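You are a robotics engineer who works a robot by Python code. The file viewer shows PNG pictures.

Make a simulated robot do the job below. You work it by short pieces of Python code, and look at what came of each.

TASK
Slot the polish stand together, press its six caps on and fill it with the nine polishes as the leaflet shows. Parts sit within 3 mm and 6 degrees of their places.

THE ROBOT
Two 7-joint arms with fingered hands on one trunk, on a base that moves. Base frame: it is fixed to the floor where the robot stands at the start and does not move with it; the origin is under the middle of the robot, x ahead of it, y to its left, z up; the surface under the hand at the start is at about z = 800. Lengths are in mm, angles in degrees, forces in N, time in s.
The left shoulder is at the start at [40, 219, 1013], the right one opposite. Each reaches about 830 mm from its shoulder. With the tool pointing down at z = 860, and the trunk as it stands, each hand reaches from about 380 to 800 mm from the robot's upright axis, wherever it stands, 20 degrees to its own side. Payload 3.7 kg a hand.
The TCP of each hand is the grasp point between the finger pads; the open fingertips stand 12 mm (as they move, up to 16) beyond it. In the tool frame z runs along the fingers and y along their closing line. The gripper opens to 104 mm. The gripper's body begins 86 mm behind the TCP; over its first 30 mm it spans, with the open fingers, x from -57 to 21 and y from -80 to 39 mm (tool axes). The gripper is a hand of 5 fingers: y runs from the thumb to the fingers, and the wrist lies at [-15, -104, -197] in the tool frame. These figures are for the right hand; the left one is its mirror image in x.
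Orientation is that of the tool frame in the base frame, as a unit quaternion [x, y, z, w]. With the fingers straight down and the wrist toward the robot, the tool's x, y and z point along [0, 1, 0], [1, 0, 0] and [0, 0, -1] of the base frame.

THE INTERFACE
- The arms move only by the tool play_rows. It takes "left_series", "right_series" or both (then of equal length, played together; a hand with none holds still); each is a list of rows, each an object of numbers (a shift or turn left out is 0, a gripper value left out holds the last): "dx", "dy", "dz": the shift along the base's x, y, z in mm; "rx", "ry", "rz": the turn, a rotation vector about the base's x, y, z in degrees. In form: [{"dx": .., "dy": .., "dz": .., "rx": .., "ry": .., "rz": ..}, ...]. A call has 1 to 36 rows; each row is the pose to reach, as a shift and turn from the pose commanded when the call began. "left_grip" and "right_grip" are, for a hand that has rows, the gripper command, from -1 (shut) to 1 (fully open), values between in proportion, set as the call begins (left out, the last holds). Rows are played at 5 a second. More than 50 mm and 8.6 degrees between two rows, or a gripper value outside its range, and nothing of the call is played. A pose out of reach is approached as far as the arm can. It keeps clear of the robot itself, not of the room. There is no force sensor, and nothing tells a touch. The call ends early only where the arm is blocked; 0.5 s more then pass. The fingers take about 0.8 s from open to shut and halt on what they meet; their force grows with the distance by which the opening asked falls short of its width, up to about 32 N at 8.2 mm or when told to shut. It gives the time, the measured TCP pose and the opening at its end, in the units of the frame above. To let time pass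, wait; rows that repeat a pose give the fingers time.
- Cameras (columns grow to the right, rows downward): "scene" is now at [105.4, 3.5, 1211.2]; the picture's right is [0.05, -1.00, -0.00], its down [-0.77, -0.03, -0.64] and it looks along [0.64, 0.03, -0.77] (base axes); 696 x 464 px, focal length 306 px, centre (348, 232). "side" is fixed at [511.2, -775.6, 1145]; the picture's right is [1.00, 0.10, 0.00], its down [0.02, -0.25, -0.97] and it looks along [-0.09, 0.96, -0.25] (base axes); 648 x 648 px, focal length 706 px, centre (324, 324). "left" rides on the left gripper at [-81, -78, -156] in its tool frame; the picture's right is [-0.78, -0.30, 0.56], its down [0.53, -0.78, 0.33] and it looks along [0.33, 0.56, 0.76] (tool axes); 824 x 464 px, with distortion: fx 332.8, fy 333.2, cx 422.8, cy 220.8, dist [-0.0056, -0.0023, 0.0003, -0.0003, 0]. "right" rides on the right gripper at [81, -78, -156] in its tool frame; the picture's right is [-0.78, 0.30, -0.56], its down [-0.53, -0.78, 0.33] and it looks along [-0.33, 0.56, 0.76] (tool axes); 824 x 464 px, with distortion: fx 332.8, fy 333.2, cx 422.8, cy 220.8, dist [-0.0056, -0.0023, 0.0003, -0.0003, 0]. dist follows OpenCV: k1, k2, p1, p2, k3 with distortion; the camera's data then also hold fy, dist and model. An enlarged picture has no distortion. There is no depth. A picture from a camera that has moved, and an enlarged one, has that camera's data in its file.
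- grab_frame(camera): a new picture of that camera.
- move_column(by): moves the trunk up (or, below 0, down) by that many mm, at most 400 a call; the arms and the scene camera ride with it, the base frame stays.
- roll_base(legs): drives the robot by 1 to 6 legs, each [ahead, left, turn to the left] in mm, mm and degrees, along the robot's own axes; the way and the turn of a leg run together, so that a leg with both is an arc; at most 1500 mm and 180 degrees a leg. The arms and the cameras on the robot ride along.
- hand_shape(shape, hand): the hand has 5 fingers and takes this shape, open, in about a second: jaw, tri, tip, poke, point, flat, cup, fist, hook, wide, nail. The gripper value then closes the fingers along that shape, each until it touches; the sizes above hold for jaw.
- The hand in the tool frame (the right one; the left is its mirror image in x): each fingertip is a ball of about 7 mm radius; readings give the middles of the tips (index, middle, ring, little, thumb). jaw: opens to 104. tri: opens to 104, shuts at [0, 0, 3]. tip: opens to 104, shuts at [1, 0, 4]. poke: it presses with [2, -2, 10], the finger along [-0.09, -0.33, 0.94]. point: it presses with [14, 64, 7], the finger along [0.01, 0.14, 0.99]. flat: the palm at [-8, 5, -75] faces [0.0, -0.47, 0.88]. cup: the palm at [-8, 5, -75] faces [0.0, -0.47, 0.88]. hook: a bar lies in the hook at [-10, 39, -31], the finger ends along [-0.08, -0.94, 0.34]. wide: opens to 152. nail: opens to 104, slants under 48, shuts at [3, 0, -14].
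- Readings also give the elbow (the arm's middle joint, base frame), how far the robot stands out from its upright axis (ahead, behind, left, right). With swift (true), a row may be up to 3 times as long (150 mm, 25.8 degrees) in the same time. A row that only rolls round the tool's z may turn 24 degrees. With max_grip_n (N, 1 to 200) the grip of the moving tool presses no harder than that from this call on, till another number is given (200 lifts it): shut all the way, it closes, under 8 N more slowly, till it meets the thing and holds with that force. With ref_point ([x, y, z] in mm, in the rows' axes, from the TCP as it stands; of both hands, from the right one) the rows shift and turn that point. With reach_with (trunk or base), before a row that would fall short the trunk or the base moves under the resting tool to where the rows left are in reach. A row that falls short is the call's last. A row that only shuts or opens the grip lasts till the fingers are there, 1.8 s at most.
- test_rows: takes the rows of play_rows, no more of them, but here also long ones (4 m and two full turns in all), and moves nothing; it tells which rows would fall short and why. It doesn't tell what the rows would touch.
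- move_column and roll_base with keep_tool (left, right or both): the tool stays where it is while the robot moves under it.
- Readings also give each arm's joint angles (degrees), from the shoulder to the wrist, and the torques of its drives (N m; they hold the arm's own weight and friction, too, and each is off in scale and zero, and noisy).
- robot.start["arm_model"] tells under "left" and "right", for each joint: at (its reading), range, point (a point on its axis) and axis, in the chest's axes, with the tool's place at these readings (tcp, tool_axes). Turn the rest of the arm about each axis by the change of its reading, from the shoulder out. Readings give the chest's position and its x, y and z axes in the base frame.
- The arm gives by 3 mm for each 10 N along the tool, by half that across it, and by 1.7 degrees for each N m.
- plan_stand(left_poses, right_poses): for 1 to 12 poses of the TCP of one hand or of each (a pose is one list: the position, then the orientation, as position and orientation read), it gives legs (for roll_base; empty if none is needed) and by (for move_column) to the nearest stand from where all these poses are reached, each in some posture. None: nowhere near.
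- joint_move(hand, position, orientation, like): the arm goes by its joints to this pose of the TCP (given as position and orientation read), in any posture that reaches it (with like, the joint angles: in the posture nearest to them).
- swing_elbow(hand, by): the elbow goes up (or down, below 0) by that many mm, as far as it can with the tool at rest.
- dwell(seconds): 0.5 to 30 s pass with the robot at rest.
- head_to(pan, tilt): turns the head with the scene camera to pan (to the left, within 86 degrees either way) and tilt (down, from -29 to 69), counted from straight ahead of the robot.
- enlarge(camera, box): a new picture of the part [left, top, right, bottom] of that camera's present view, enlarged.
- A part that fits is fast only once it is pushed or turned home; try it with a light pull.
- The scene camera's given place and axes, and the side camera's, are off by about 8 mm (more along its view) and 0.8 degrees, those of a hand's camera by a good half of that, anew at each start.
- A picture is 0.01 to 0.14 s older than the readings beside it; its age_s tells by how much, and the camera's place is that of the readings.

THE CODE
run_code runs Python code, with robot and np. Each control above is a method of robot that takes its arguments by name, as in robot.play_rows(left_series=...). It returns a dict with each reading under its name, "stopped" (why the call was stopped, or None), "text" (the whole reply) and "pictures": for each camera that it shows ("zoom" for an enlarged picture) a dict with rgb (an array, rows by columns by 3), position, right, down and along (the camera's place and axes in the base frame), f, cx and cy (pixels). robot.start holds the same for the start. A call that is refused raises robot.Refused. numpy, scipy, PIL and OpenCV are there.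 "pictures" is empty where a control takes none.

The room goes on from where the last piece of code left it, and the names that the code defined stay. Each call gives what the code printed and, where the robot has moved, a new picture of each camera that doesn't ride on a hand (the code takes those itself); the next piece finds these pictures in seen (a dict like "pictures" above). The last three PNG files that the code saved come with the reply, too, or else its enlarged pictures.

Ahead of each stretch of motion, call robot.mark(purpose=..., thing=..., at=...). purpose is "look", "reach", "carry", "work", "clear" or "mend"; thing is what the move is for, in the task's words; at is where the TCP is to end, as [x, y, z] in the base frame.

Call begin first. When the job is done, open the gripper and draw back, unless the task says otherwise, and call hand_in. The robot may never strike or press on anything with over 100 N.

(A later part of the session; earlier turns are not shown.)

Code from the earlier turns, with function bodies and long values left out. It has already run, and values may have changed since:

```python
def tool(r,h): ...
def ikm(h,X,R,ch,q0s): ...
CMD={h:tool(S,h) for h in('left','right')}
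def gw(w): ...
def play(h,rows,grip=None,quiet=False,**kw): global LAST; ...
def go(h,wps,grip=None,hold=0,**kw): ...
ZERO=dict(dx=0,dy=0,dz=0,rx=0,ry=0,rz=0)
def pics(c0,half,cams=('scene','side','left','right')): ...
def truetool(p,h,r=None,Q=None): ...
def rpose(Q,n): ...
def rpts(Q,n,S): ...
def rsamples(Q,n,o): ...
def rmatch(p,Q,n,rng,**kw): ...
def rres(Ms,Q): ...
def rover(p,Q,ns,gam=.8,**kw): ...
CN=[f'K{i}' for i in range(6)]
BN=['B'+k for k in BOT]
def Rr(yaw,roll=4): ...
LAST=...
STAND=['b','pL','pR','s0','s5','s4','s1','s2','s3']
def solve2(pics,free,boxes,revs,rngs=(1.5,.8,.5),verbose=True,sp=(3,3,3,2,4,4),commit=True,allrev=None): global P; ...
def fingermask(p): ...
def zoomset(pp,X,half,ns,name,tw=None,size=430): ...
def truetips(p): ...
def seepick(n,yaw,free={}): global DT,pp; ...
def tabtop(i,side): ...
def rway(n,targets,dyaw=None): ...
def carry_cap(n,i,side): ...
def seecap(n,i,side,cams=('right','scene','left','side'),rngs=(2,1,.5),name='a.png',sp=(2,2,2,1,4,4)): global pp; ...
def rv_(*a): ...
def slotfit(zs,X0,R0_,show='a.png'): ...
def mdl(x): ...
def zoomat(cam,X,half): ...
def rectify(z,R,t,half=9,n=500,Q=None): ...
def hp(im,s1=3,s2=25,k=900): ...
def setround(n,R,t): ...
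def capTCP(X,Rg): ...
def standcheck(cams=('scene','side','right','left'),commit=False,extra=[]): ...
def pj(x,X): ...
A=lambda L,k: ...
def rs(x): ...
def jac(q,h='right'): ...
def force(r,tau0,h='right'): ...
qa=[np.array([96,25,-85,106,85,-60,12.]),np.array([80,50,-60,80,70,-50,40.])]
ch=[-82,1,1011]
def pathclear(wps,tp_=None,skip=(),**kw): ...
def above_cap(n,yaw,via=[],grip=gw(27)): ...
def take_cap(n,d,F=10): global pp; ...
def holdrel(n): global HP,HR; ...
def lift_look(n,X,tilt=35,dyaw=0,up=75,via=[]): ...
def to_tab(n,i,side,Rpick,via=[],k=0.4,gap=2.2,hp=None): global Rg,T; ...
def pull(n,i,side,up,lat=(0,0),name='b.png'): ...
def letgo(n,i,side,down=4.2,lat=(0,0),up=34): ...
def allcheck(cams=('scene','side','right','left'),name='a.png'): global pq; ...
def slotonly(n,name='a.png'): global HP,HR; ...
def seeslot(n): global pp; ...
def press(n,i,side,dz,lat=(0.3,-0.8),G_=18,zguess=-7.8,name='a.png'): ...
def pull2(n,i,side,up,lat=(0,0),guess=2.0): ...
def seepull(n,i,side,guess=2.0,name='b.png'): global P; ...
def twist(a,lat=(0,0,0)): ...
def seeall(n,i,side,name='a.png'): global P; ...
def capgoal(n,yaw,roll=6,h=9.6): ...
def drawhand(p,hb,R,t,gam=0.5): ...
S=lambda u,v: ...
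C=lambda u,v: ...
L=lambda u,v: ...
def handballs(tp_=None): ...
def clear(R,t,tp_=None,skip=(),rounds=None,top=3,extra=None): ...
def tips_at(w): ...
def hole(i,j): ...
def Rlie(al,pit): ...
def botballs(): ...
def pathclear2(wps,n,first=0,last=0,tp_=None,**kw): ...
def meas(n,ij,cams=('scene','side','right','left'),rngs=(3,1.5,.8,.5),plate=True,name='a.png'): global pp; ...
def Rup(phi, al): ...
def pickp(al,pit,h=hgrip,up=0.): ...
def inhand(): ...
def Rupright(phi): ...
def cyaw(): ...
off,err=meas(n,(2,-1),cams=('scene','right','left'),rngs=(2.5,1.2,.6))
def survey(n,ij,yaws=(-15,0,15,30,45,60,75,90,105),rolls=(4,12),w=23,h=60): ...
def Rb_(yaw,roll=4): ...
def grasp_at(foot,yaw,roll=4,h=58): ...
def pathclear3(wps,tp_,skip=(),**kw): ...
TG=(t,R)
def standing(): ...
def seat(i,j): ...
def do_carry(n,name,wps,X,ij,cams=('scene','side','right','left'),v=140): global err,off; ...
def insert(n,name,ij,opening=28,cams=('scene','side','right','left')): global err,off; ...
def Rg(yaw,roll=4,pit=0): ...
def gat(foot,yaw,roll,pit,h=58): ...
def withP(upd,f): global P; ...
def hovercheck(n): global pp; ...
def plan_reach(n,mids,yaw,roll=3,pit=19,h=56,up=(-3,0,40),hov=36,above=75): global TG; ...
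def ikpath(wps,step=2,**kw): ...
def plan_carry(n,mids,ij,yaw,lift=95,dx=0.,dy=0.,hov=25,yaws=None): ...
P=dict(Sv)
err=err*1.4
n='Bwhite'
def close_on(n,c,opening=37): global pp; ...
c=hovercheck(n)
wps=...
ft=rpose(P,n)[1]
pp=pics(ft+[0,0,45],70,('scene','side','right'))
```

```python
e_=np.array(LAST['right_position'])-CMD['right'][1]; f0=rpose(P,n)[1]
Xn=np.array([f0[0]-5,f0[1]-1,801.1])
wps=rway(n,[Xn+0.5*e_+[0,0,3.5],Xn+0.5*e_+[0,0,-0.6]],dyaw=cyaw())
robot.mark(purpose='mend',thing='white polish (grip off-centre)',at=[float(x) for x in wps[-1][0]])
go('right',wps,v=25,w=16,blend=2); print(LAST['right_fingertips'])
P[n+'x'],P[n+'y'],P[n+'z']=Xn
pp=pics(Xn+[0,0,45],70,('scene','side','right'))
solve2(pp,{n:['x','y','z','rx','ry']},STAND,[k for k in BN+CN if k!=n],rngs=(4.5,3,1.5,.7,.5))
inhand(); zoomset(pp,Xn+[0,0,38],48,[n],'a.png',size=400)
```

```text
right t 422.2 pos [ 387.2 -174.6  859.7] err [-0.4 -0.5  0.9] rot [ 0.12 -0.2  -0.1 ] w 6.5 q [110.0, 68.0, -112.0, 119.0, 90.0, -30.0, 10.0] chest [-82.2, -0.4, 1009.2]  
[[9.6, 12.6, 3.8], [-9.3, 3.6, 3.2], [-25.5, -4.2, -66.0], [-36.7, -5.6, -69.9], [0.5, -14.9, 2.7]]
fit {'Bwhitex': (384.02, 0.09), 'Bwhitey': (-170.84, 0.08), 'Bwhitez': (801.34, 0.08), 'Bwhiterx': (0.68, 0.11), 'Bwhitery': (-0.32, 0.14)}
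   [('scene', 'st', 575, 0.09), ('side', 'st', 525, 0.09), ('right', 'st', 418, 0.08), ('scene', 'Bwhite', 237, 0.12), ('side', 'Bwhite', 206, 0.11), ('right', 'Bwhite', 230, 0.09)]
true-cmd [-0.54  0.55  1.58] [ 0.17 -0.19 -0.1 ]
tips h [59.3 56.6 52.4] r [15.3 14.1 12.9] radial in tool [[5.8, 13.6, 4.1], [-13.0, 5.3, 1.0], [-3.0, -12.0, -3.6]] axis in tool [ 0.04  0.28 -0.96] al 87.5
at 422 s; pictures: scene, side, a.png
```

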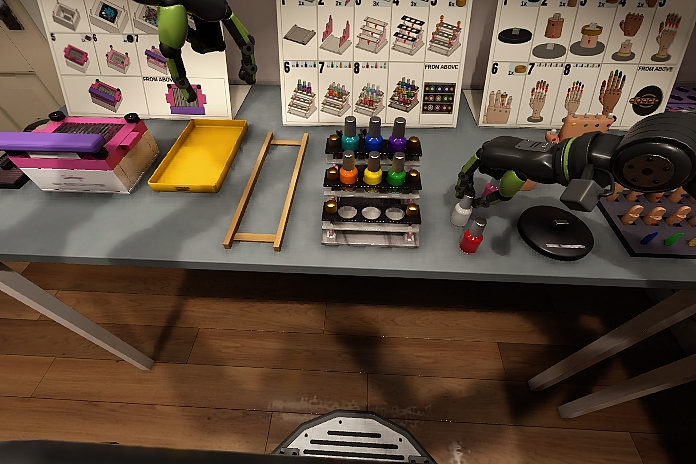

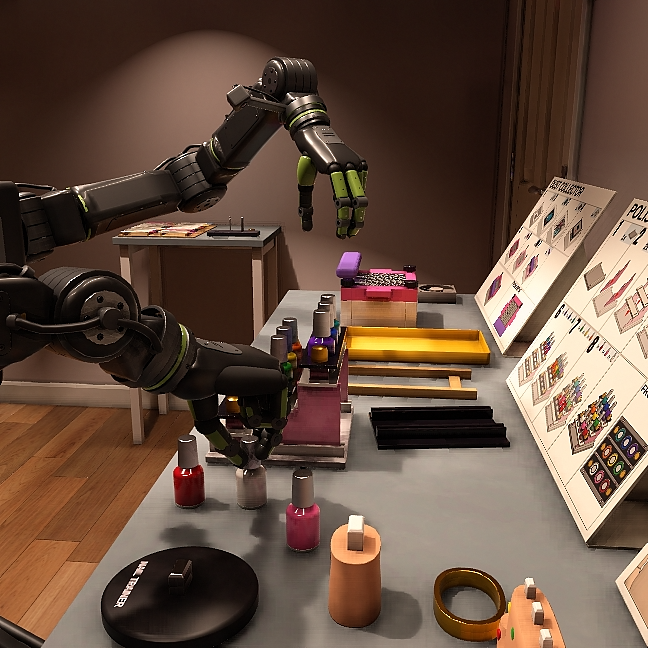

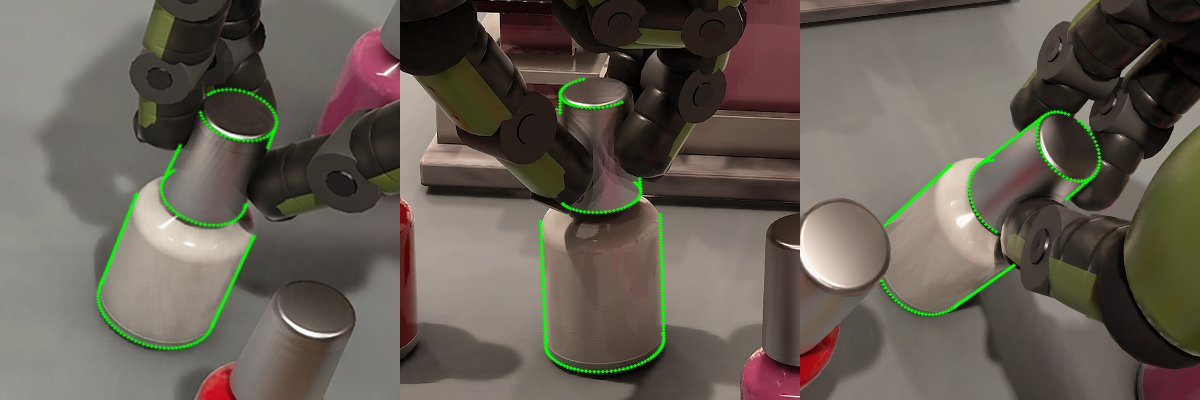

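```python
play('right',[ZERO],grip=gw(35))
pp=pics(Xn+[0,0,45],70,('scene','side','right'))
P[n+'rx']=P[n+'ry']=0.; P[n+'z']=801.1
solve2(pp,{n:['x','y']},STAND,[k for k in BN+CN if k!=n],rngs=(2,1,.5))
HPn=np.array([0,-1.3,3.6])
t,R=gat(rpose(P,n)[1],45,2,20,56); TG=(t,R)
go('right',[(t,R)],v=30,w=16)
def centring(n):
    global pp
    ft=rpose(P,n)[1]; pp=pics(ft+[0,0,45],70,('scene','side','right'))
    solve2(pp,{n:['x','y']},STAND,[k for k in BN+CN if k!=n],rngs=(2,1,.5),verbose=False)
    R_,t_=truetool(pp[2],'right'); c=R_.T@(rpose(P,n)[1]+[0,0,56]-t_); Rr_,tr=tool(LAST,'right'); c2=Rr_.T@(rpose(P,n)[1]+[0,0,56]-tr)
    print('cap in tool (camera)',c.round(2),'(reading)',c2.round(2),LAST['right_fingertips']); return c,c2
centring(n); zoomset(pp,Xn+[0,0,45],48,[n],'a.png',size=400)
```

```text
right t 423.7 pos [ 388.  -174.7  858.7] err [ 0.4 -0.6 -0.1] rot [ 0.02 -0.14 -0.21] w 34.9 q [110.0, 68.0, -112.0, 119.0, 90.0, -30.0, 10.0] chest [-82.0, -0.4, 1009.2]  
fit {'Bwhitex': (384.0, 0.05), 'Bwhitey': (-170.83, 0.05)}
   [('scene', 'st', 584, 0.1), ('side', 'st', 524, 0.09), ('right', 'st', 409, 0.08), ('scene', 'Bwhite', 282, 0.11), ('side', 'Bwhite', 257, 0.09), ('right', 'Bwhite', 246, 0.08)]
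right t 425.2 pos [ 382.4 -170.8  862. ] err [-1.4  0.1  1.1] rot [-0.11 -0.07 -0.  ] w 34.9 q [108.0, 72.0, -112.0, 125.0, 74.0, -24.0, 19.0] chest [-82.1, -0.4, 1009.2]  
cap in tool (camera) [-0.13 -0.03  4.72] (reading) [-1.   -0.9   4.98] [[8.4, 25.1, 3.8], [-8.9, 23.9, 2.5], [-25.1, -7.3, -56.2], [-37.1, -7.7, -61.7], [0.5, -26.0, 3.0]]
at 425 s; pictures: scene, side, a.png
```

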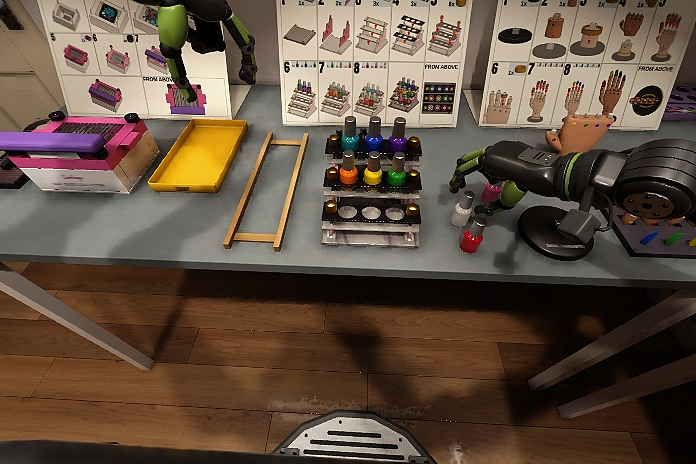

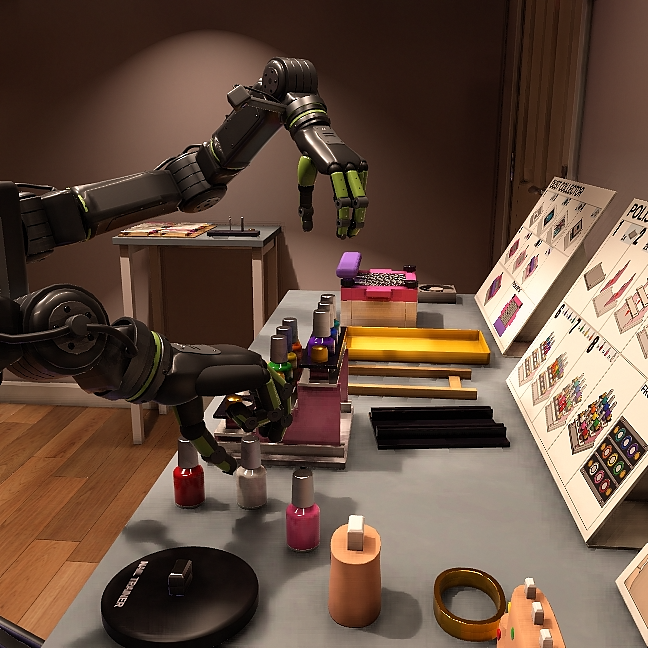

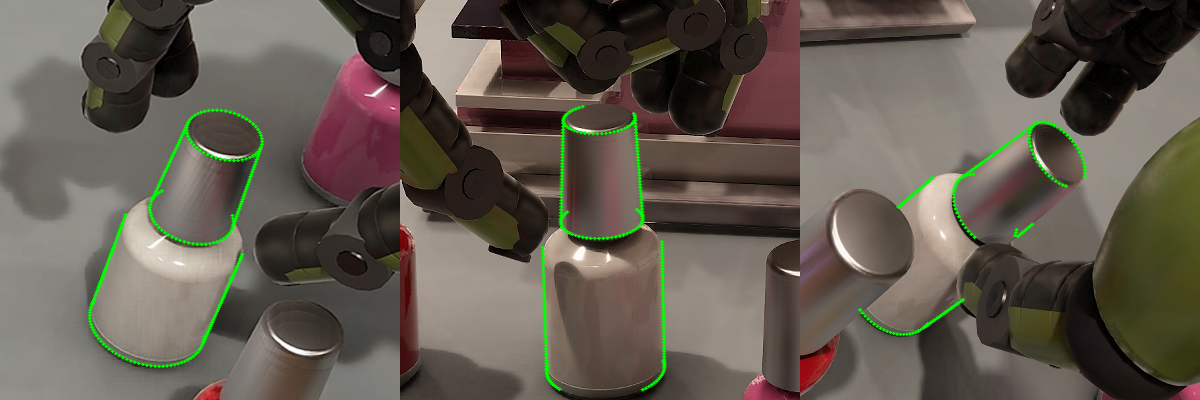

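```python
def squeeze(n):
    global pp
    r=play('right',[ZERO],grip=-1,max_grip_n=10); print(LAST['right_fingertips'])
    ft=rpose(P,n)[1]
    pp=pics(ft+[0,0,45],70,('scene','side','right'))
    d=CMD['right'][0][:2,1]; d=d/np.linalg.norm(d)
    P[n+'x']+=2.5*d[0]; P[n+'y']+=2.5*d[1]; P[n+'ry']=-2.5*d[0]; P[n+'rx']=2.5*d[1]
    solve2(pp,{n:['x','y','z','rx','ry']},STAND,[k for k in BN+CN if k!=n],rngs=(4.5,3,1.5,.7,.5))
    inhand(); zoomset(pp,ft+[0,0,38],48,[n],'a.png',size=400)
robot.mark(purpose='reach',thing='white polish',at=[float(x) for x in TG[0]])
squeeze(n)
```

```text
right t 426.5 pos [ 382.9 -171.1  861.5] err [-0.9 -0.2  0.6] rot [-0.13  0.11 -0.24] w 12.0 q [108.0, 72.0, -112.0, 125.0, 74.0, -24.0, 19.0] chest [-82.1, -0.4, 1009.2]  
[[8.9, 10.1, 3.7], [-8.7, 11.8, 3.7], [-25.0, -7.1, -57.3], [-34.8, -7.9, -62.8], [0.0, -16.4, 3.5]]
fit {'Bwhitex': (384.78, 0.11), 'Bwhitey': (-169.22, 0.13), 'Bwhitez': (801.75, 0.09), 'Bwhiterx': (2.76, 0.17), 'Bwhitery': (-1.31, 0.16)}
   [('scene', 'st', 535, 0.1), ('side', 'st', 503, 0.08), ('right', 'st', 435, 0.1), ('scene', 'Bwhite', 222, 0.17), ('side', 'Bwhite', 227, 0.24), ('right', 'Bwhite', 164, 0.14)]
true-cmd [-1.09 -0.25  1.38] [-0.12  0.11 -0.32]
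tips h [60.1 61.6 51.7] r [14.9 14.6 14.1] radial in tool [[10.1, 10.5, 3.3], [-7.4, 11.7, 4.6], [0.8, -13.2, -4.8]] axis in tool [-0.05  0.34 -0.94] al 93.1
at 426 s; pictures: scene, side, a.png
```

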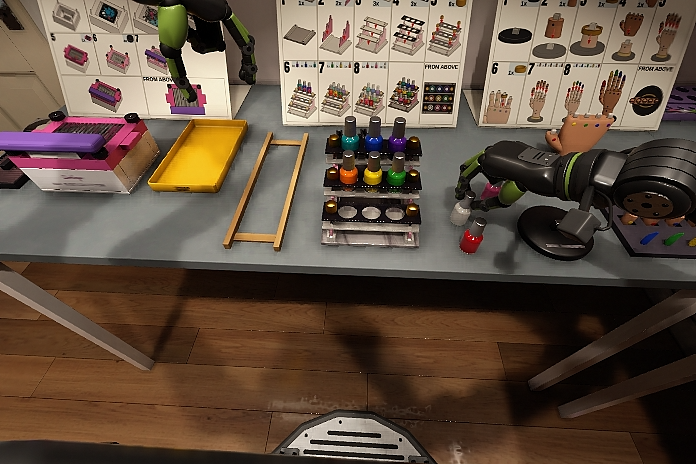

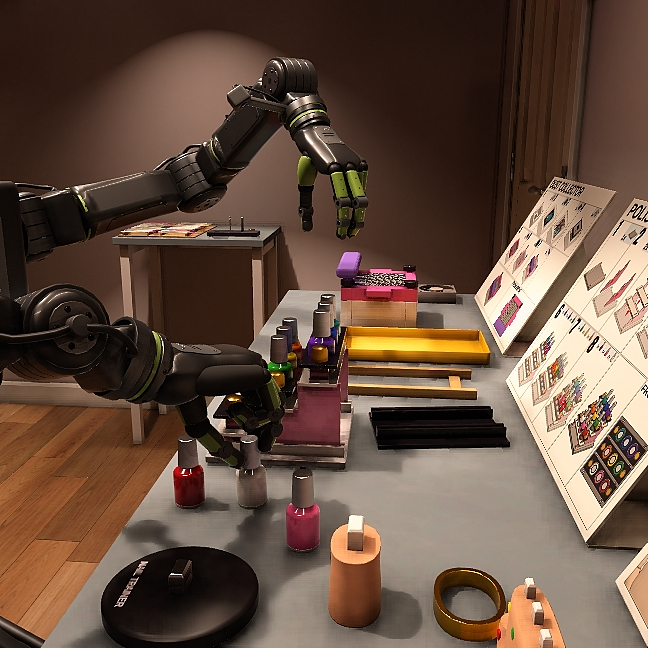

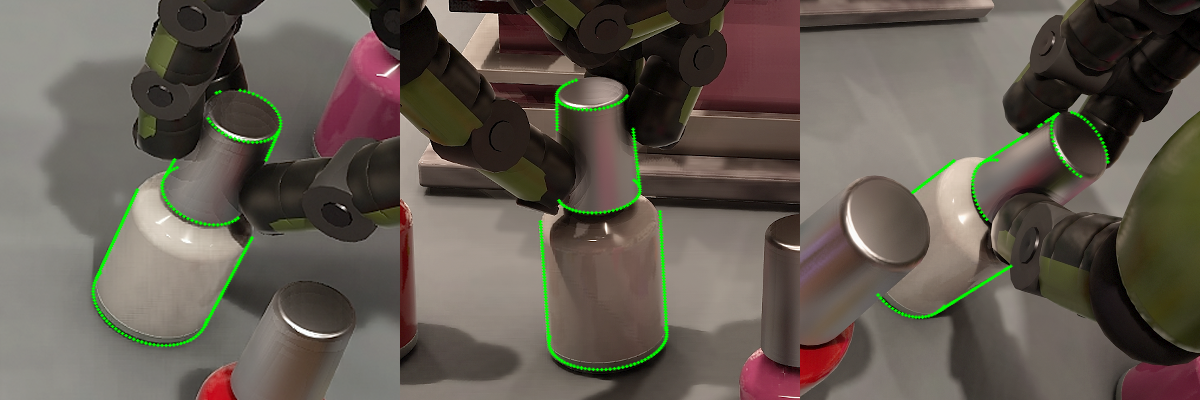

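```python
H=seat(0,1)
wps,X=plan_carry(n,[[356,-135,897],[336,-80,899],[336,10,895],H+[-5,-2,47]],(0,1),0,lift=78,yaws=[38,20,3],dx=-3,dy=-1,hov=28)
do_carry(n,'white polish',wps,X,(0,1)); inhand()
```

```text
[(23.0, 'Bred'), (32.2, 'Bred'), (37.1, 'Bred'), (35.9, 'Bred'), (36.0, 'Bred'), (31.2, 's2'), (23.4, 's2'), (24.7, 's2'), (27.1, 'K5'), (26.9, 's2'), (26.5, 's2'), (21.5, 'K0'), (4.3, 'K0'), (3.5, 'K0')]
every row is in reach
right fi
right t 429.7 pos [342.9  24.2 924. ] err [-1.3 -2.3 -0.9] rot [-0.18 -0.16 -0.05] w 10.1 q [121.0, 10.0, -102.0, 122.0, 60.0, -93.0, 113.0] chest [-82.6, 0.8, 1010.2]  
[[8.9, 10.1, 3.7], [-9.0, 10.3, 2.9], [-24.3, -4.1, -65.6], [-37.1, -4.9, -71.2], [0.3, -15.0, 2.9]]
fit {'Bwhitex': (348.53, 0.07), 'Bwhitey': (21.14, 0.1), 'Bwhitez': (865.69, 0.07), 'Bwhiterx': (-3.3, 0.15), 'Bwhitery': (-4.08, 0.12), 's1x': (346.89, 0.05), 's1y': (-11.47, 0.09)}
   [('scene', 's1', 26, 0.22), ('scene', 'st', 107, 0.18), ('side', 's1', 127, 0.1), ('side', 'st', 982, 0.12), ('right', 's1', 158, 0.14), ('right', 'st', 965, 0.11), ('left', 's1', 104, 0.16), ('left', 'st', 939, 0.12), ('scene', 'Bwhite', 7, 0.5), ('side', 'Bwhite', 219, 0.08), ('right', 'Bwhite', 212, 0.14), ('left', 'Bwhite', 195, 0.13)]
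off [ 1.62 -5.34 29.39] tilt -3.3 -4.08 err [-1.33 -2.31 -0.85] w 10.1
true-cmd [-2.37 -2.61 -0.45] [-0.17 -0.09 -0.05]
tips h [58.4 59.1 52.1] r [11.7 12.7 16.1] radial in tool [[8.2, 7.9, 2.3], [-9.7, 7.9, 2.3], [-0.3, -15.4, -4.5]] axis in tool [ 0.    0.28 -0.96] al 89.8
at 430 s; pictures: scene, side, a.png
```

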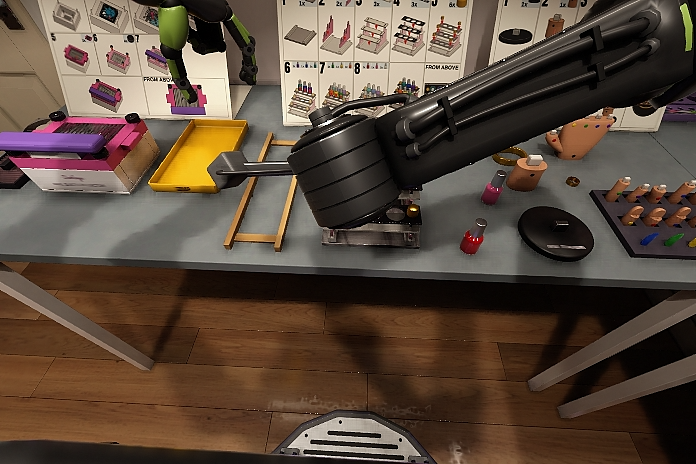

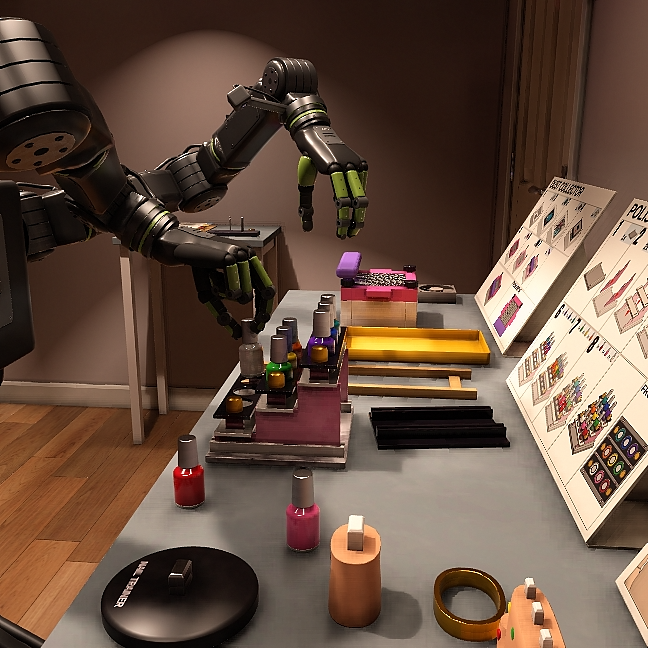

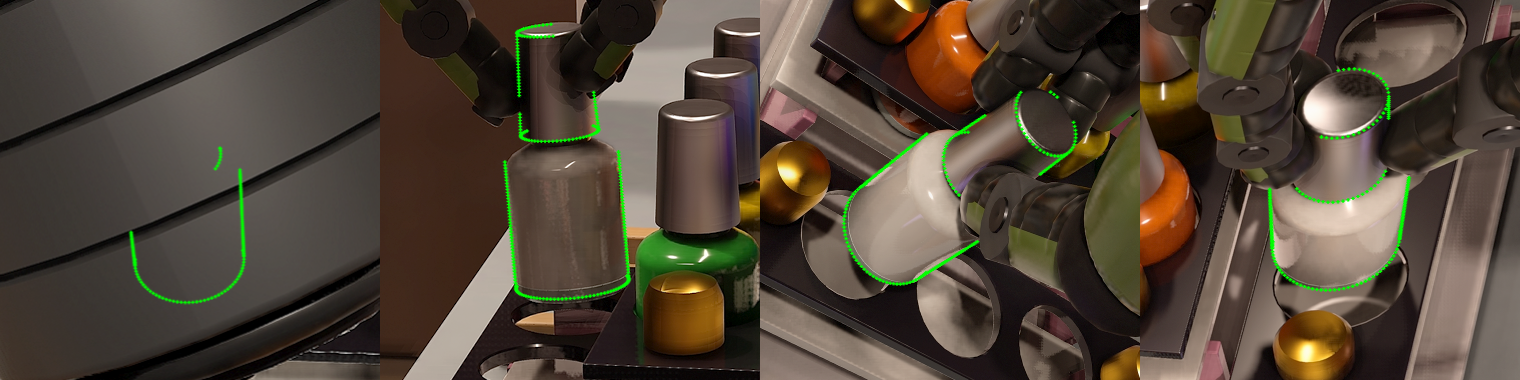

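```python
C3=('side','right','left')
def centre(n,ij,cams=C3):
    global off,err
    H=seat(*ij); wps=rway(n,[H+0.7*err+[0,0,23.5]],dyaw=cyaw())
    go('right',wps,v=30,w=14); P[n+'x'],P[n+'y'],P[n+'z']=H+[0,0,23.5]
    off,err=meas(n,ij,cams=cams,rngs=(3,1.5,.6),name='b.png')
centre(n,(0,1))
if np.hypot(*off[:2])<2.5:
    ok=insert(n,'white polish',(0,1),opening=24,cams=C3); print(ok,LAST['right_fingertips'])
    print(clear(*tool(LAST,'right'),None,top=4))
```

```text
right t 430.8 pos [347.1  27.  920.2] err [1.2 0.2 0.7] rot [ 0.14  0.01 -0.01] w 10.2 q [119.0, 12.0, -101.0, 121.0, 62.0, -90.0, 112.0] chest [-82.5, 0.8, 1010.2]  
fit {'Bwhitex': (345.9, 0.07), 'Bwhitey': (28.02, 0.12), 'Bwhitez': (860.03, 0.07), 'Bwhiterx': (0.5, 0.16), 'Bwhitery': (0.33, 0.12), 's1x': (346.88, 0.05), 's1y': (-11.47, 0.09)}
   [('side', 's1', 121, 0.1), ('side', 'st', 1053, 0.12), ('right', 's1', 150, 0.11), ('right', 'st', 846, 0.11), ('left', 's1', 115, 0.13), ('left', 'st', 875, 0.11), ('side', 'Bwhite', 219, 0.11), ('right', 'Bwhite', 212, 0.14), ('left', 'Bwhite', 197, 0.11)]
off [-1.    1.53 23.73] tilt 0.5 0.33 err [1.19 0.18 0.72] w 10.2
right t 432.1 pos [347.2  26.9 909.8] err [ 0.   1.  -0.1] rot [-0.    0.35 -0.11] w 10.2 q [118.0, 12.0, -102.0, 121.0, 61.0, -90.0, 112.0] chest [-82.6, 1.0, 1010.2]  
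fit {'Bwhitex': (346.31, 0.11), 'Bwhitey': (27.52, 0.2), 'Bwhitez': (850.91, 0.09), 'Bwhiterx': (0.33, 0.22), 'Bwhitery': (0.78, 0.17), 's1x': (346.93, 0.05), 's1y': (-11.26, 0.12)}
   [('side', 's1', 118, 0.08), ('side', 'st', 1082, 0.12), ('right', 's1', 143, 0.19), ('right', 'st', 725, 0.23), ('left', 's1', 102, 0.18), ('left', 'st', 805, 0.1), ('side', 'Bwhite', 160, 0.12), ('right', 'Bwhite', 151, 0.14), ('left', 'Bwhite', 145, 0.16)]
off [-0.64  0.83 14.61] tilt 0.33 0.78 err [ 0.04  1.   -0.07] w 10.2
right t 433.5 pos [347.6  26.2 894.4] err [ 0.5  0.2 -0.9] rot [ 0.16  0.34 -0.08] w 10.2 q [117.0, 11.0, -104.0, 122.0, 59.0, -89.0, 114.0] chest [-82.1, 2.0, 1011.6]  
fit {'Bwhitex': (347.35, 0.17), 'Bwhitey': (27.45, 0.25), 'Bwhitez': (837.18, 0.09), 'Bwhiterx': (0.99, 0.27), 'Bwhitery': (1.29, 0.2), 's1x': (347.37, 0.06), 's1y': (-11.4, 0.1)}
   [('side', 's1', 110, 0.19), ('side', 'st', 1072, 0.12), ('right', 's1', 112, 0.1), ('right', 'st', 746, 0.11), ('left', 's1', 85, 0.11), ('left', 'st', 649, 0.12), ('side', 'Bwhite', 116, 0.2), ('right', 'Bwhite', 148, 0.11), ('left', 'Bwhite', 108, 0.17)]
off [-0.04  0.89  0.88] tilt 0.99 1.29 err [ 0.52  0.2  -0.86] w 10.2
right t 434.8 pos [348.1  26.1 894.7] err [ 1.   0.1 -0.6] rot [-0.08  0.43 -0.12] w 26.1 q [117.0, 11.0, -104.0, 122.0, 58.0, -89.0, 114.0] chest [-81.8, 1.9, 1011.6]  
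fit {'Bwhitex': (347.81, 0.14), 'Bwhitey': (27.5, 0.25), 'Bwhitez': (837.13, 0.08), 'Bwhiterx': (0.79, 0.27), 'Bwhitery': (0.61, 0.16), 's1x': (347.31, 0.06), 's1y': (-11.41, 0.1)}
   [('side', 's1', 113, 0.17), ('side', 'st', 1091, 0.15), ('right', 's1', 104, 0.1), ('right', 'st', 754, 0.14), ('left', 's1', 100, 0.12), ('left', 'st', 620, 0.13), ('side', 'Bwhite', 185, 0.09), ('right', 'Bwhite', 161, 0.09), ('left', 'Bwhite', 191, 0.1)]
off [0.48 0.95 0.83] tilt 0.79 0.61 err [ 1.02  0.1  -0.56] w 26.1
True [[9.6, 19.1, 3.7], [-9.0, 19.1, 4.6], [-25.6, -6.0, -57.3], [-35.6, -7.9, -63.1], [0.0, -19.8, 2.5]]
[(0.4, 'Bwhite', 24), (2.4, 'Borange', 2), (4.4, 's2', 12), (11.8, 'K1', 2)]
at 435 s; pictures: scene, side, b.png, a.png
```

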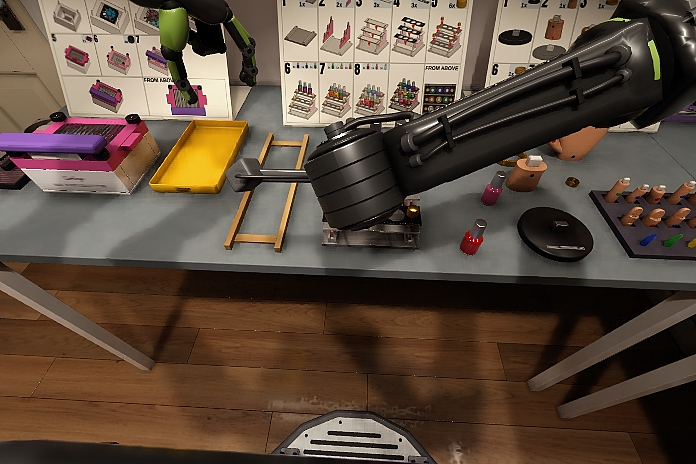

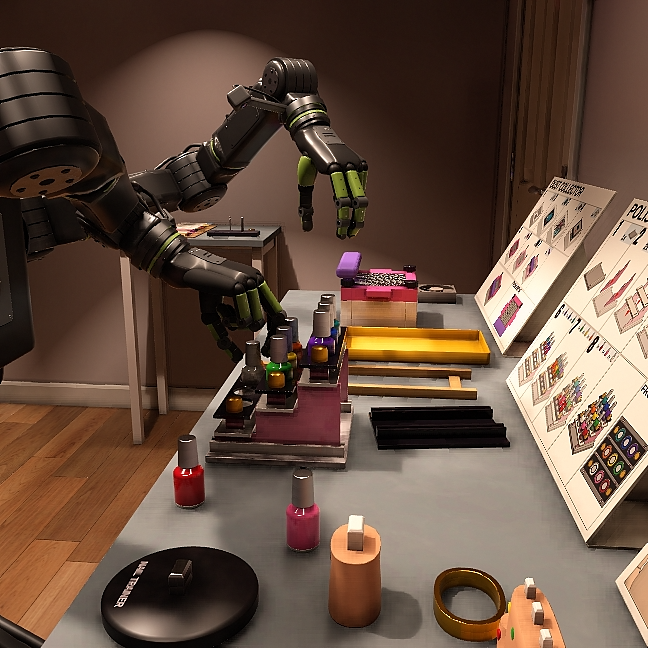

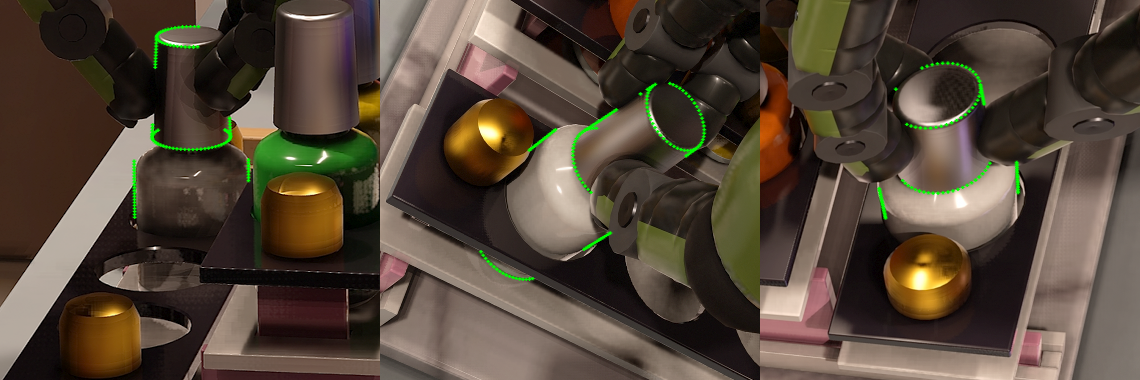

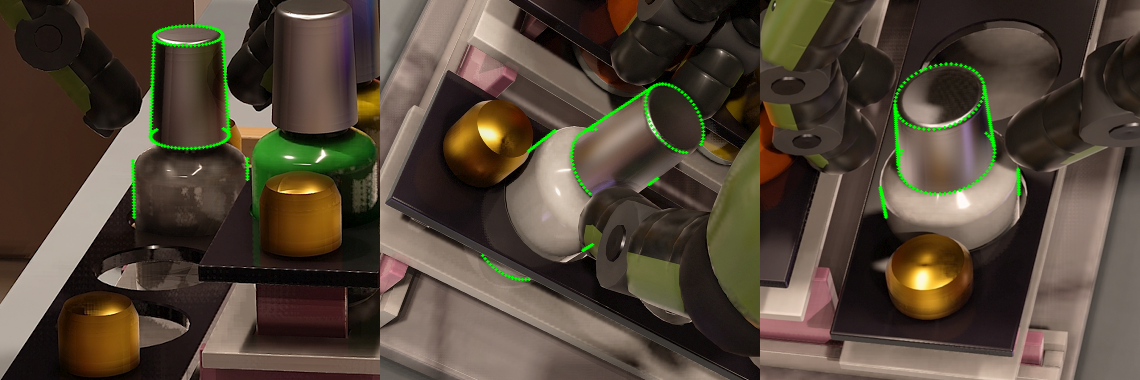

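```python
n='Bpink'
for y in (0,10,20,30):
    t,R=gat(rpose(P,n)[1],y,2,21,56); b=ikm('right',t,R,ch,qa); print(y,clear(R,t,tips_at(26),skip=(n,),top=2),round(b[0]),b[1].round(),b[4][3].round())
wps=plan_reach(n,[([352,-60,962],0.3),([400,-170,958],0.9)],18,roll=2,pit=21,up=(-4,0,46),above=72)
ikpath(wps+[TG],v=150)
```

```text
0 [(35.9, 'arm', 12), (39.0, 'table', 24)] 18 [ 69.  63. -68. 126.  28. -71.  67.] [ 111. -491.  961.]
10 [(39.0, 'table', 24), (39.3, 'arm', 12)] 19 [ 61.  66. -59. 125.  35. -60.  54.] [  88. -501.  951.]
20 [(39.0, 'table', 24), (41.9, 'arm', 41)] 23 [ 55.  68. -52. 121.  47. -49.  38.] [  73. -506.  946.]
30 [(38.6, 'arm', 39), (39.0, 'table', 24)] 28 [ 51.  69. -47. 116.  64. -43.  17.] [  66. -508.  942.]
[(2.8, 'Bwhite'), (8.6, 'Bwhite'), (16.0, 'Borange'), (17.8, 'Byellow'), (20.7, 'Bgreen'), (23.9, 'Bgreen'), (31.0, 'Bgreen'), (48.1, 'K4'), (58.0, 'K4'), (73.8, 'K4'), (74.9, 'Bpink'), (55.8, 'Bpink'), (38.1, 'Bpink'), (18.4, 'Bpink'), (11.9, 'Bpink')] [(39.0, 'table', 24), (42.4, 'arm', 12), (45.5, 'arm', 40)]
in reach
[346.  26. 902.] [ 119.   11. -104.  122.   60.  -88.  114.] 0.0 22 [ 235. -261. 1159.]
[344.  14. 943.] [ 124.   15. -101.  122.   65.  -87.  109.] 0.0 22 [ 217. -282. 1182.]
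[350. -42. 958.] [121.  29. -98. 130.  61. -86. 100.] 0.0 14 [ 202. -356. 1158.]
[368. -97. 961.] [112.  45. -90. 133.  55. -82.  84.] 0.0 11 [ 179. -427. 1101.]
[ 392. -151.  959.] [ 98.  58. -78. 132.  52. -73.  65.] 0.0 12 [ 139. -476. 1041.]
[ 419. -201.  946.] [ 84.  65. -67. 127.  54. -64.  50.] 0.0 17 [ 105. -499. 1004.]
[ 442. -237.  919.] [ 71.  68. -59. 121.  54. -56.  40.] 0.0 23 [  85. -507.  979.]
[ 442. -237.  868.] [ 58.  68. -54. 122.  45. -52.  42.] 0.0 22 [  77. -506.  951.]
[ 442. -237.  861.] [ 56.  68. -53. 122.  44. -51.  42.] 0.0 22 [  75. -505.  947.]
at 435 s; pictures: scene, side
```

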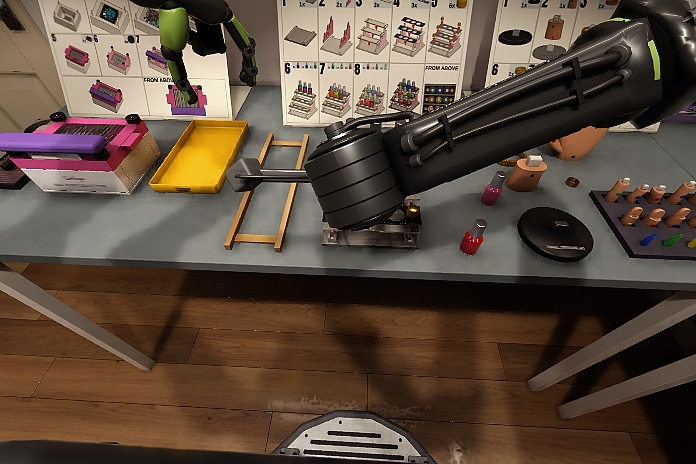

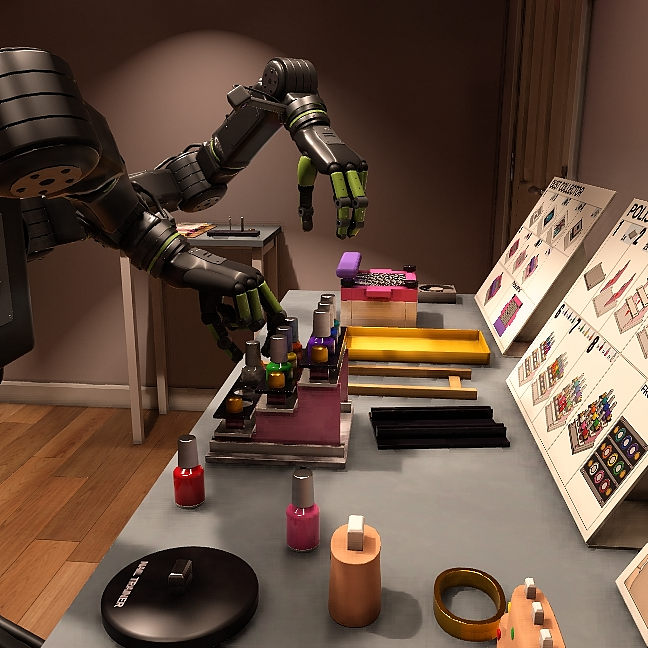

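```python
robot.mark(purpose='reach',thing='pink polish',at=[float(x) for x in TG[0]])
r=go('right',wps,v=150)
c=hovercheck(n); print(c)
if np.linalg.norm(c)<3:
    r=go('right',[(TG[0]+c,None)],v=70,grip=gw(35))
    c1,c2=centring(n)
    m=(c1+c2)/2
    if abs(m[0])<1.5 and -3.5<m[1]<0.5: squeeze(n)
    else: zoomset(pp,rpose(P,n)[1]+[0,0,45],48,[n],'a.png',size=400)
```

```text
right t 438.3 pos [ 441.4 -237.3  895.7] err [-0.6 -0.2 -1.2] rot [ 0.11  0.12 -0.26] w 26.1 q [112.0, 70.0, -110.0, 122.0, 48.0, -42.0, 56.0] chest [-82.0, -1.8, 1009.2]  
fit {'Bpinkx': (442.22, 0.05), 'Bpinky': (-237.11, 0.13)}
   [('side', 'st', 203, 0.18), ('scene', 'Bpink', 288, 0.11), ('scene', 'st', 34, 0.06), ('side', 'Bpink', 289, 0.07), ('right', 'Bpink', 255, 0.06)]
true-cmd [-0.18 -1.11 -1.06] err [-0.55 -0.24 -1.22] bottle moved [-0.04 -0.02  0.  ]
[-0.22  0.41 -0.08]
right t 439.5 pos [ 442.4 -236.7  860.8] err [ 0.7 -0.1 -0. ] rot [ 0.17  0.21 -0.24] w 35.4 q [107.0, 70.0, -112.0, 122.0, 39.0, -39.0, 63.0] chest [-83.4, -1.4, 1009.7]  
cap in tool (camera) [-0.42 -1.49  2.9 ] (reading) [-0.29 -1.76  3.28] [[9.0, 23.8, 3.9], [-8.5, 24.8, 3.6], [-25.2, -6.6, -55.0], [-35.8, -8.1, -61.2], [-0.2, -24.7, 3.0]]
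right t 441.0 pos [ 442.4 -236.6  861.3] err [0.7 0.  0.5] rot [ 0.11  0.12 -0.26] w 11.1 q [108.0, 70.0, -112.0, 122.0, 39.0, -39.0, 63.0] chest [-83.5, -1.3, 1009.7]  
[[9.2, 11.6, 3.8], [-8.5, 11.5, 4.1], [-25.6, -7.1, -56.4], [-35.9, -7.7, -64.2], [-0.4, -16.5, 2.9]]
fit {'Bpinkx': (443.06, 0.09), 'Bpinky': (-237.03, 0.35), 'Bpinkz': (801.44, 0.2), 'Bpinkrx': (0.58, 0.13), 'Bpinkry': (-1.4, 0.14)}
   [('side', 'st', 73, 0.26), ('scene', 'Bpink', 244, 0.11), ('scene', 'st', 14, 0.15), ('side', 'Bpink', 228, 0.06), ('right', 'Bpink', 213, 0.06)]
true-cmd [ 0.51 -0.01 -0.05] [ 0.12  0.14 -0.26]
tips h [60.  60.2 50.4] r [16.4 15.2 13.3] radial in tool [[10.0, 12.2, 4.7], [-7.7, 12.0, 5.2], [0.1, -12.3, -5.1]] axis in tool [-0.03  0.38 -0.92] al 92.0
at 441 s; pictures: scene, side, a.png
```

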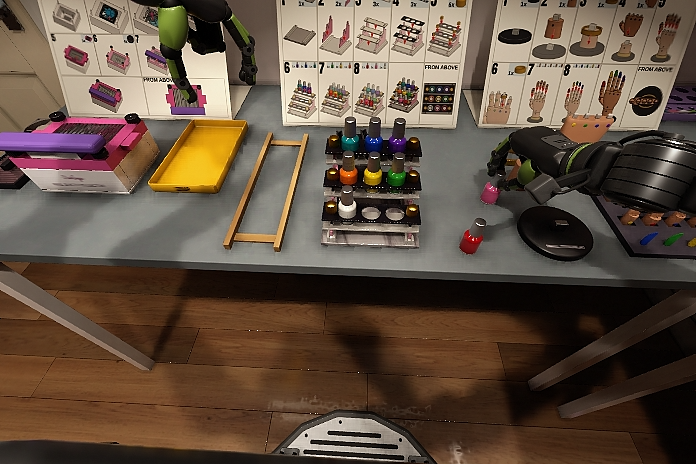

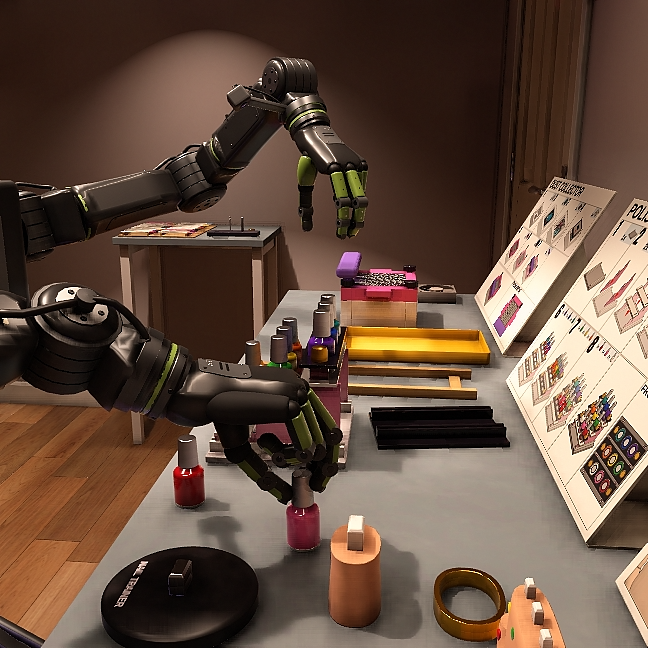

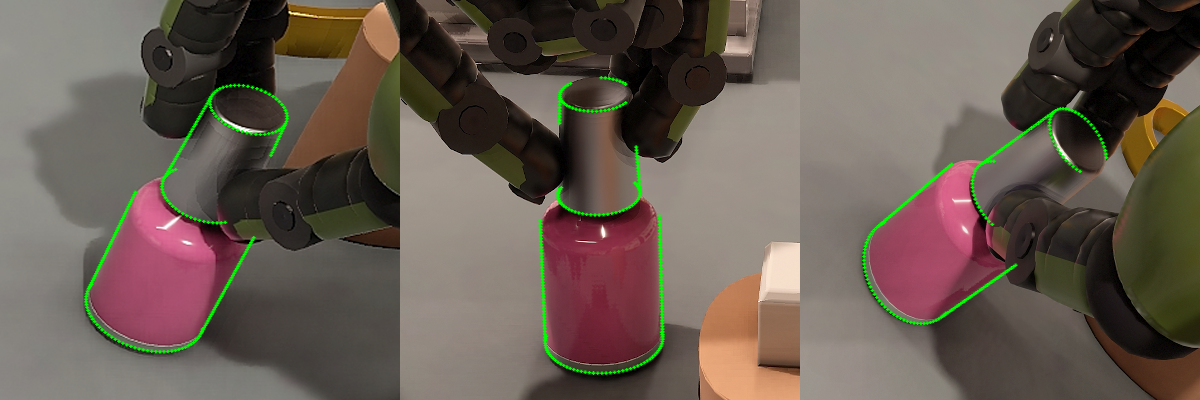

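```python
def presettle(n,a=(-0.005,0.30,-0.954)):
    Rc,tc=CMD['right']; Rk,f0=rpose(P,n); g=f0+Rk[:,2]*55; z=Rc@np.array(a); z/=np.linalg.norm(z)
    ax_=np.cross([0,0,1],z); rv=np.degrees(ax_/np.linalg.norm(ax_)*np.arcsin(np.linalg.norm(ax_))); f=g-55*z
    P.update({n+'x':f[0],n+'y':f[1],n+'z':f[2],n+'rx':rv[0],n+'ry':rv[1]}); print('settled guess',f.round(1),rv.round(1))
presettle(n)
H=seat(0,0)
wps,X=plan_carry(n,[[385,-165,900],[338,-95,900],[337,-30,896],H+[-4,-2,48]],(0,0),0,lift=72,yaws=[22,18,5],dx=-1,dy=0,hov=27)
ikpath(wps,v=140)
```

```text
settled guess [ 448.1 -237.1  801.8] [ 0.5 -6.7  0. ]
[(44.3, 'arm'), (44.3, 'arm'), (44.9, 'arm'), (60.0, 'arm'), (82.3, 'Bred'), (63.1, 'Bred'), (50.7, 'Bred'), (42.3, 's2'), (25.8, 's2'), (22.6, 's2'), (24.7, 's2'), (24.4, 's2'), (17.4, 's2'), (11.2, 'Bwhite'), (8.0, 's1')]
every row is in reach
right fi
[ 442. -237.  868.] [ 58.  68. -54. 122.  45. -52.  42.] 0.0 22 [  77. -506.  951.]
[ 441. -236.  915.] [ 71.  68. -59. 122.  53. -56.  40.] 0.0 22 [  85. -507.  978.]
[ 419. -207.  944.] [ 83.  66. -66. 124.  60. -62.  43.] 0.0 20 [ 100. -501. 1003.]
[ 387. -165.  958.] [ 95.  62. -73. 128.  64. -68.  50.] 0.0 16 [ 122. -489. 1031.]
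[ 356. -119.  960.] [104.  55. -80. 134.  62. -74.  66.] 0.0 10 [ 149. -465. 1063.]
[339. -69. 958.] [115.  41. -91. 135.  60. -82.  87.] 0.0 9 [ 186. -410. 1119.]
[343. -18. 948.] [ 124.   22. -101.  127.   63.  -87.  107.] 0.0 17 [ 209. -317. 1176.]
[348. -11. 924.] [ 121.   19. -103.  126.   60.  -88.  111.] 0.0 18 [ 221. -302. 1166.]
[348. -11. 924.] [ 121.   19. -103.  126.   60.  -88.  111.] 0.0 18 [ 221. -302. 1166.]
at 441 s; pictures: scene, side
```

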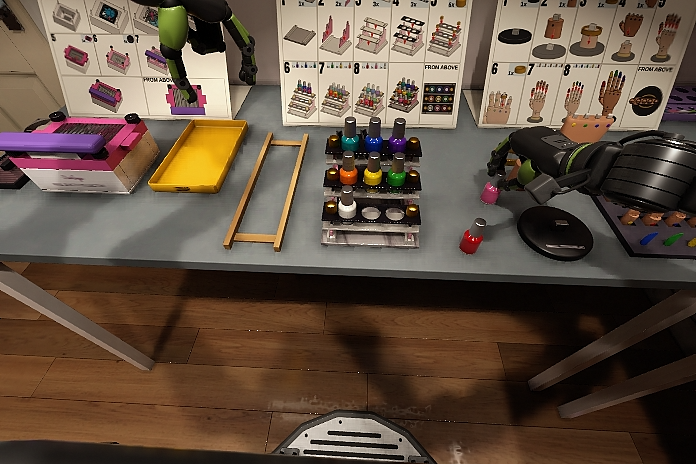

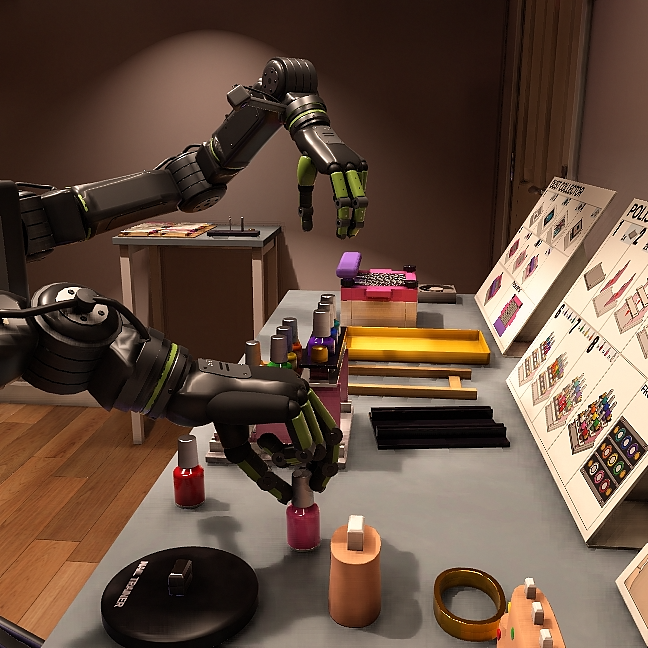

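```python
do_carry(n,'pink polish',wps,X,(0,0),cams=C3); inhand()
```

```text
right t 444.5 pos [347.7 -10.9 923.1] err [-0.2 -0.1 -0.7] rot [ 0.14 -0.03  0.01] w 10.7 q [122.0, 18.0, -104.0, 127.0, 61.0, -87.0, 112.0] chest [-82.8, 1.8, 1012.3]  
[[7.6, 10.2, 4.1], [-9.4, 9.6, 4.6], [-25.4, -5.1, -64.8], [-36.9, -5.1, -70.9], [-0.4, -16.5, 2.9]]
fit {'Bpinkx': (346.35, 0.07), 'Bpinky': (-9.88, 0.12), 'Bpinkz': (865.01, 0.08), 'Bpinkrx': (2.35, 0.16), 'Bpinkry': (1.22, 0.12), 's1x': (347.22, 0.05), 's1y': (-11.33, 0.13)}
   [('side', 's1', 94, 0.11), ('side', 'st', 1093, 0.13), ('right', 's1', 135, 0.13), ('right', 'st', 1013, 0.13), ('left', 's1', 111, 0.14), ('left', 'st', 1129, 0.16), ('side', 'Bpink', 223, 0.1), ('right', 'Bpink', 207, 0.12), ('left', 'Bpink', 189, 0.11)]
off [-0.91  1.46 28.7 ] tilt 2.35 1.22 err [-0.16 -0.07 -0.72] w 10.7
true-cmd [-1.21  0.18 -0.96] [ 0.11 -0.09 -0.07]
tips h [56.9 57.  49.8] r [13.6 12.4 15.7] radial in tool [[9.2, 9.6, 2.8], [-7.8, 9.0, 3.4], [0.8, -14.8, -5.1]] axis in tool [-0.04  0.32 -0.95] al 92.7
at 444 s; pictures: scene, side, a.png
```

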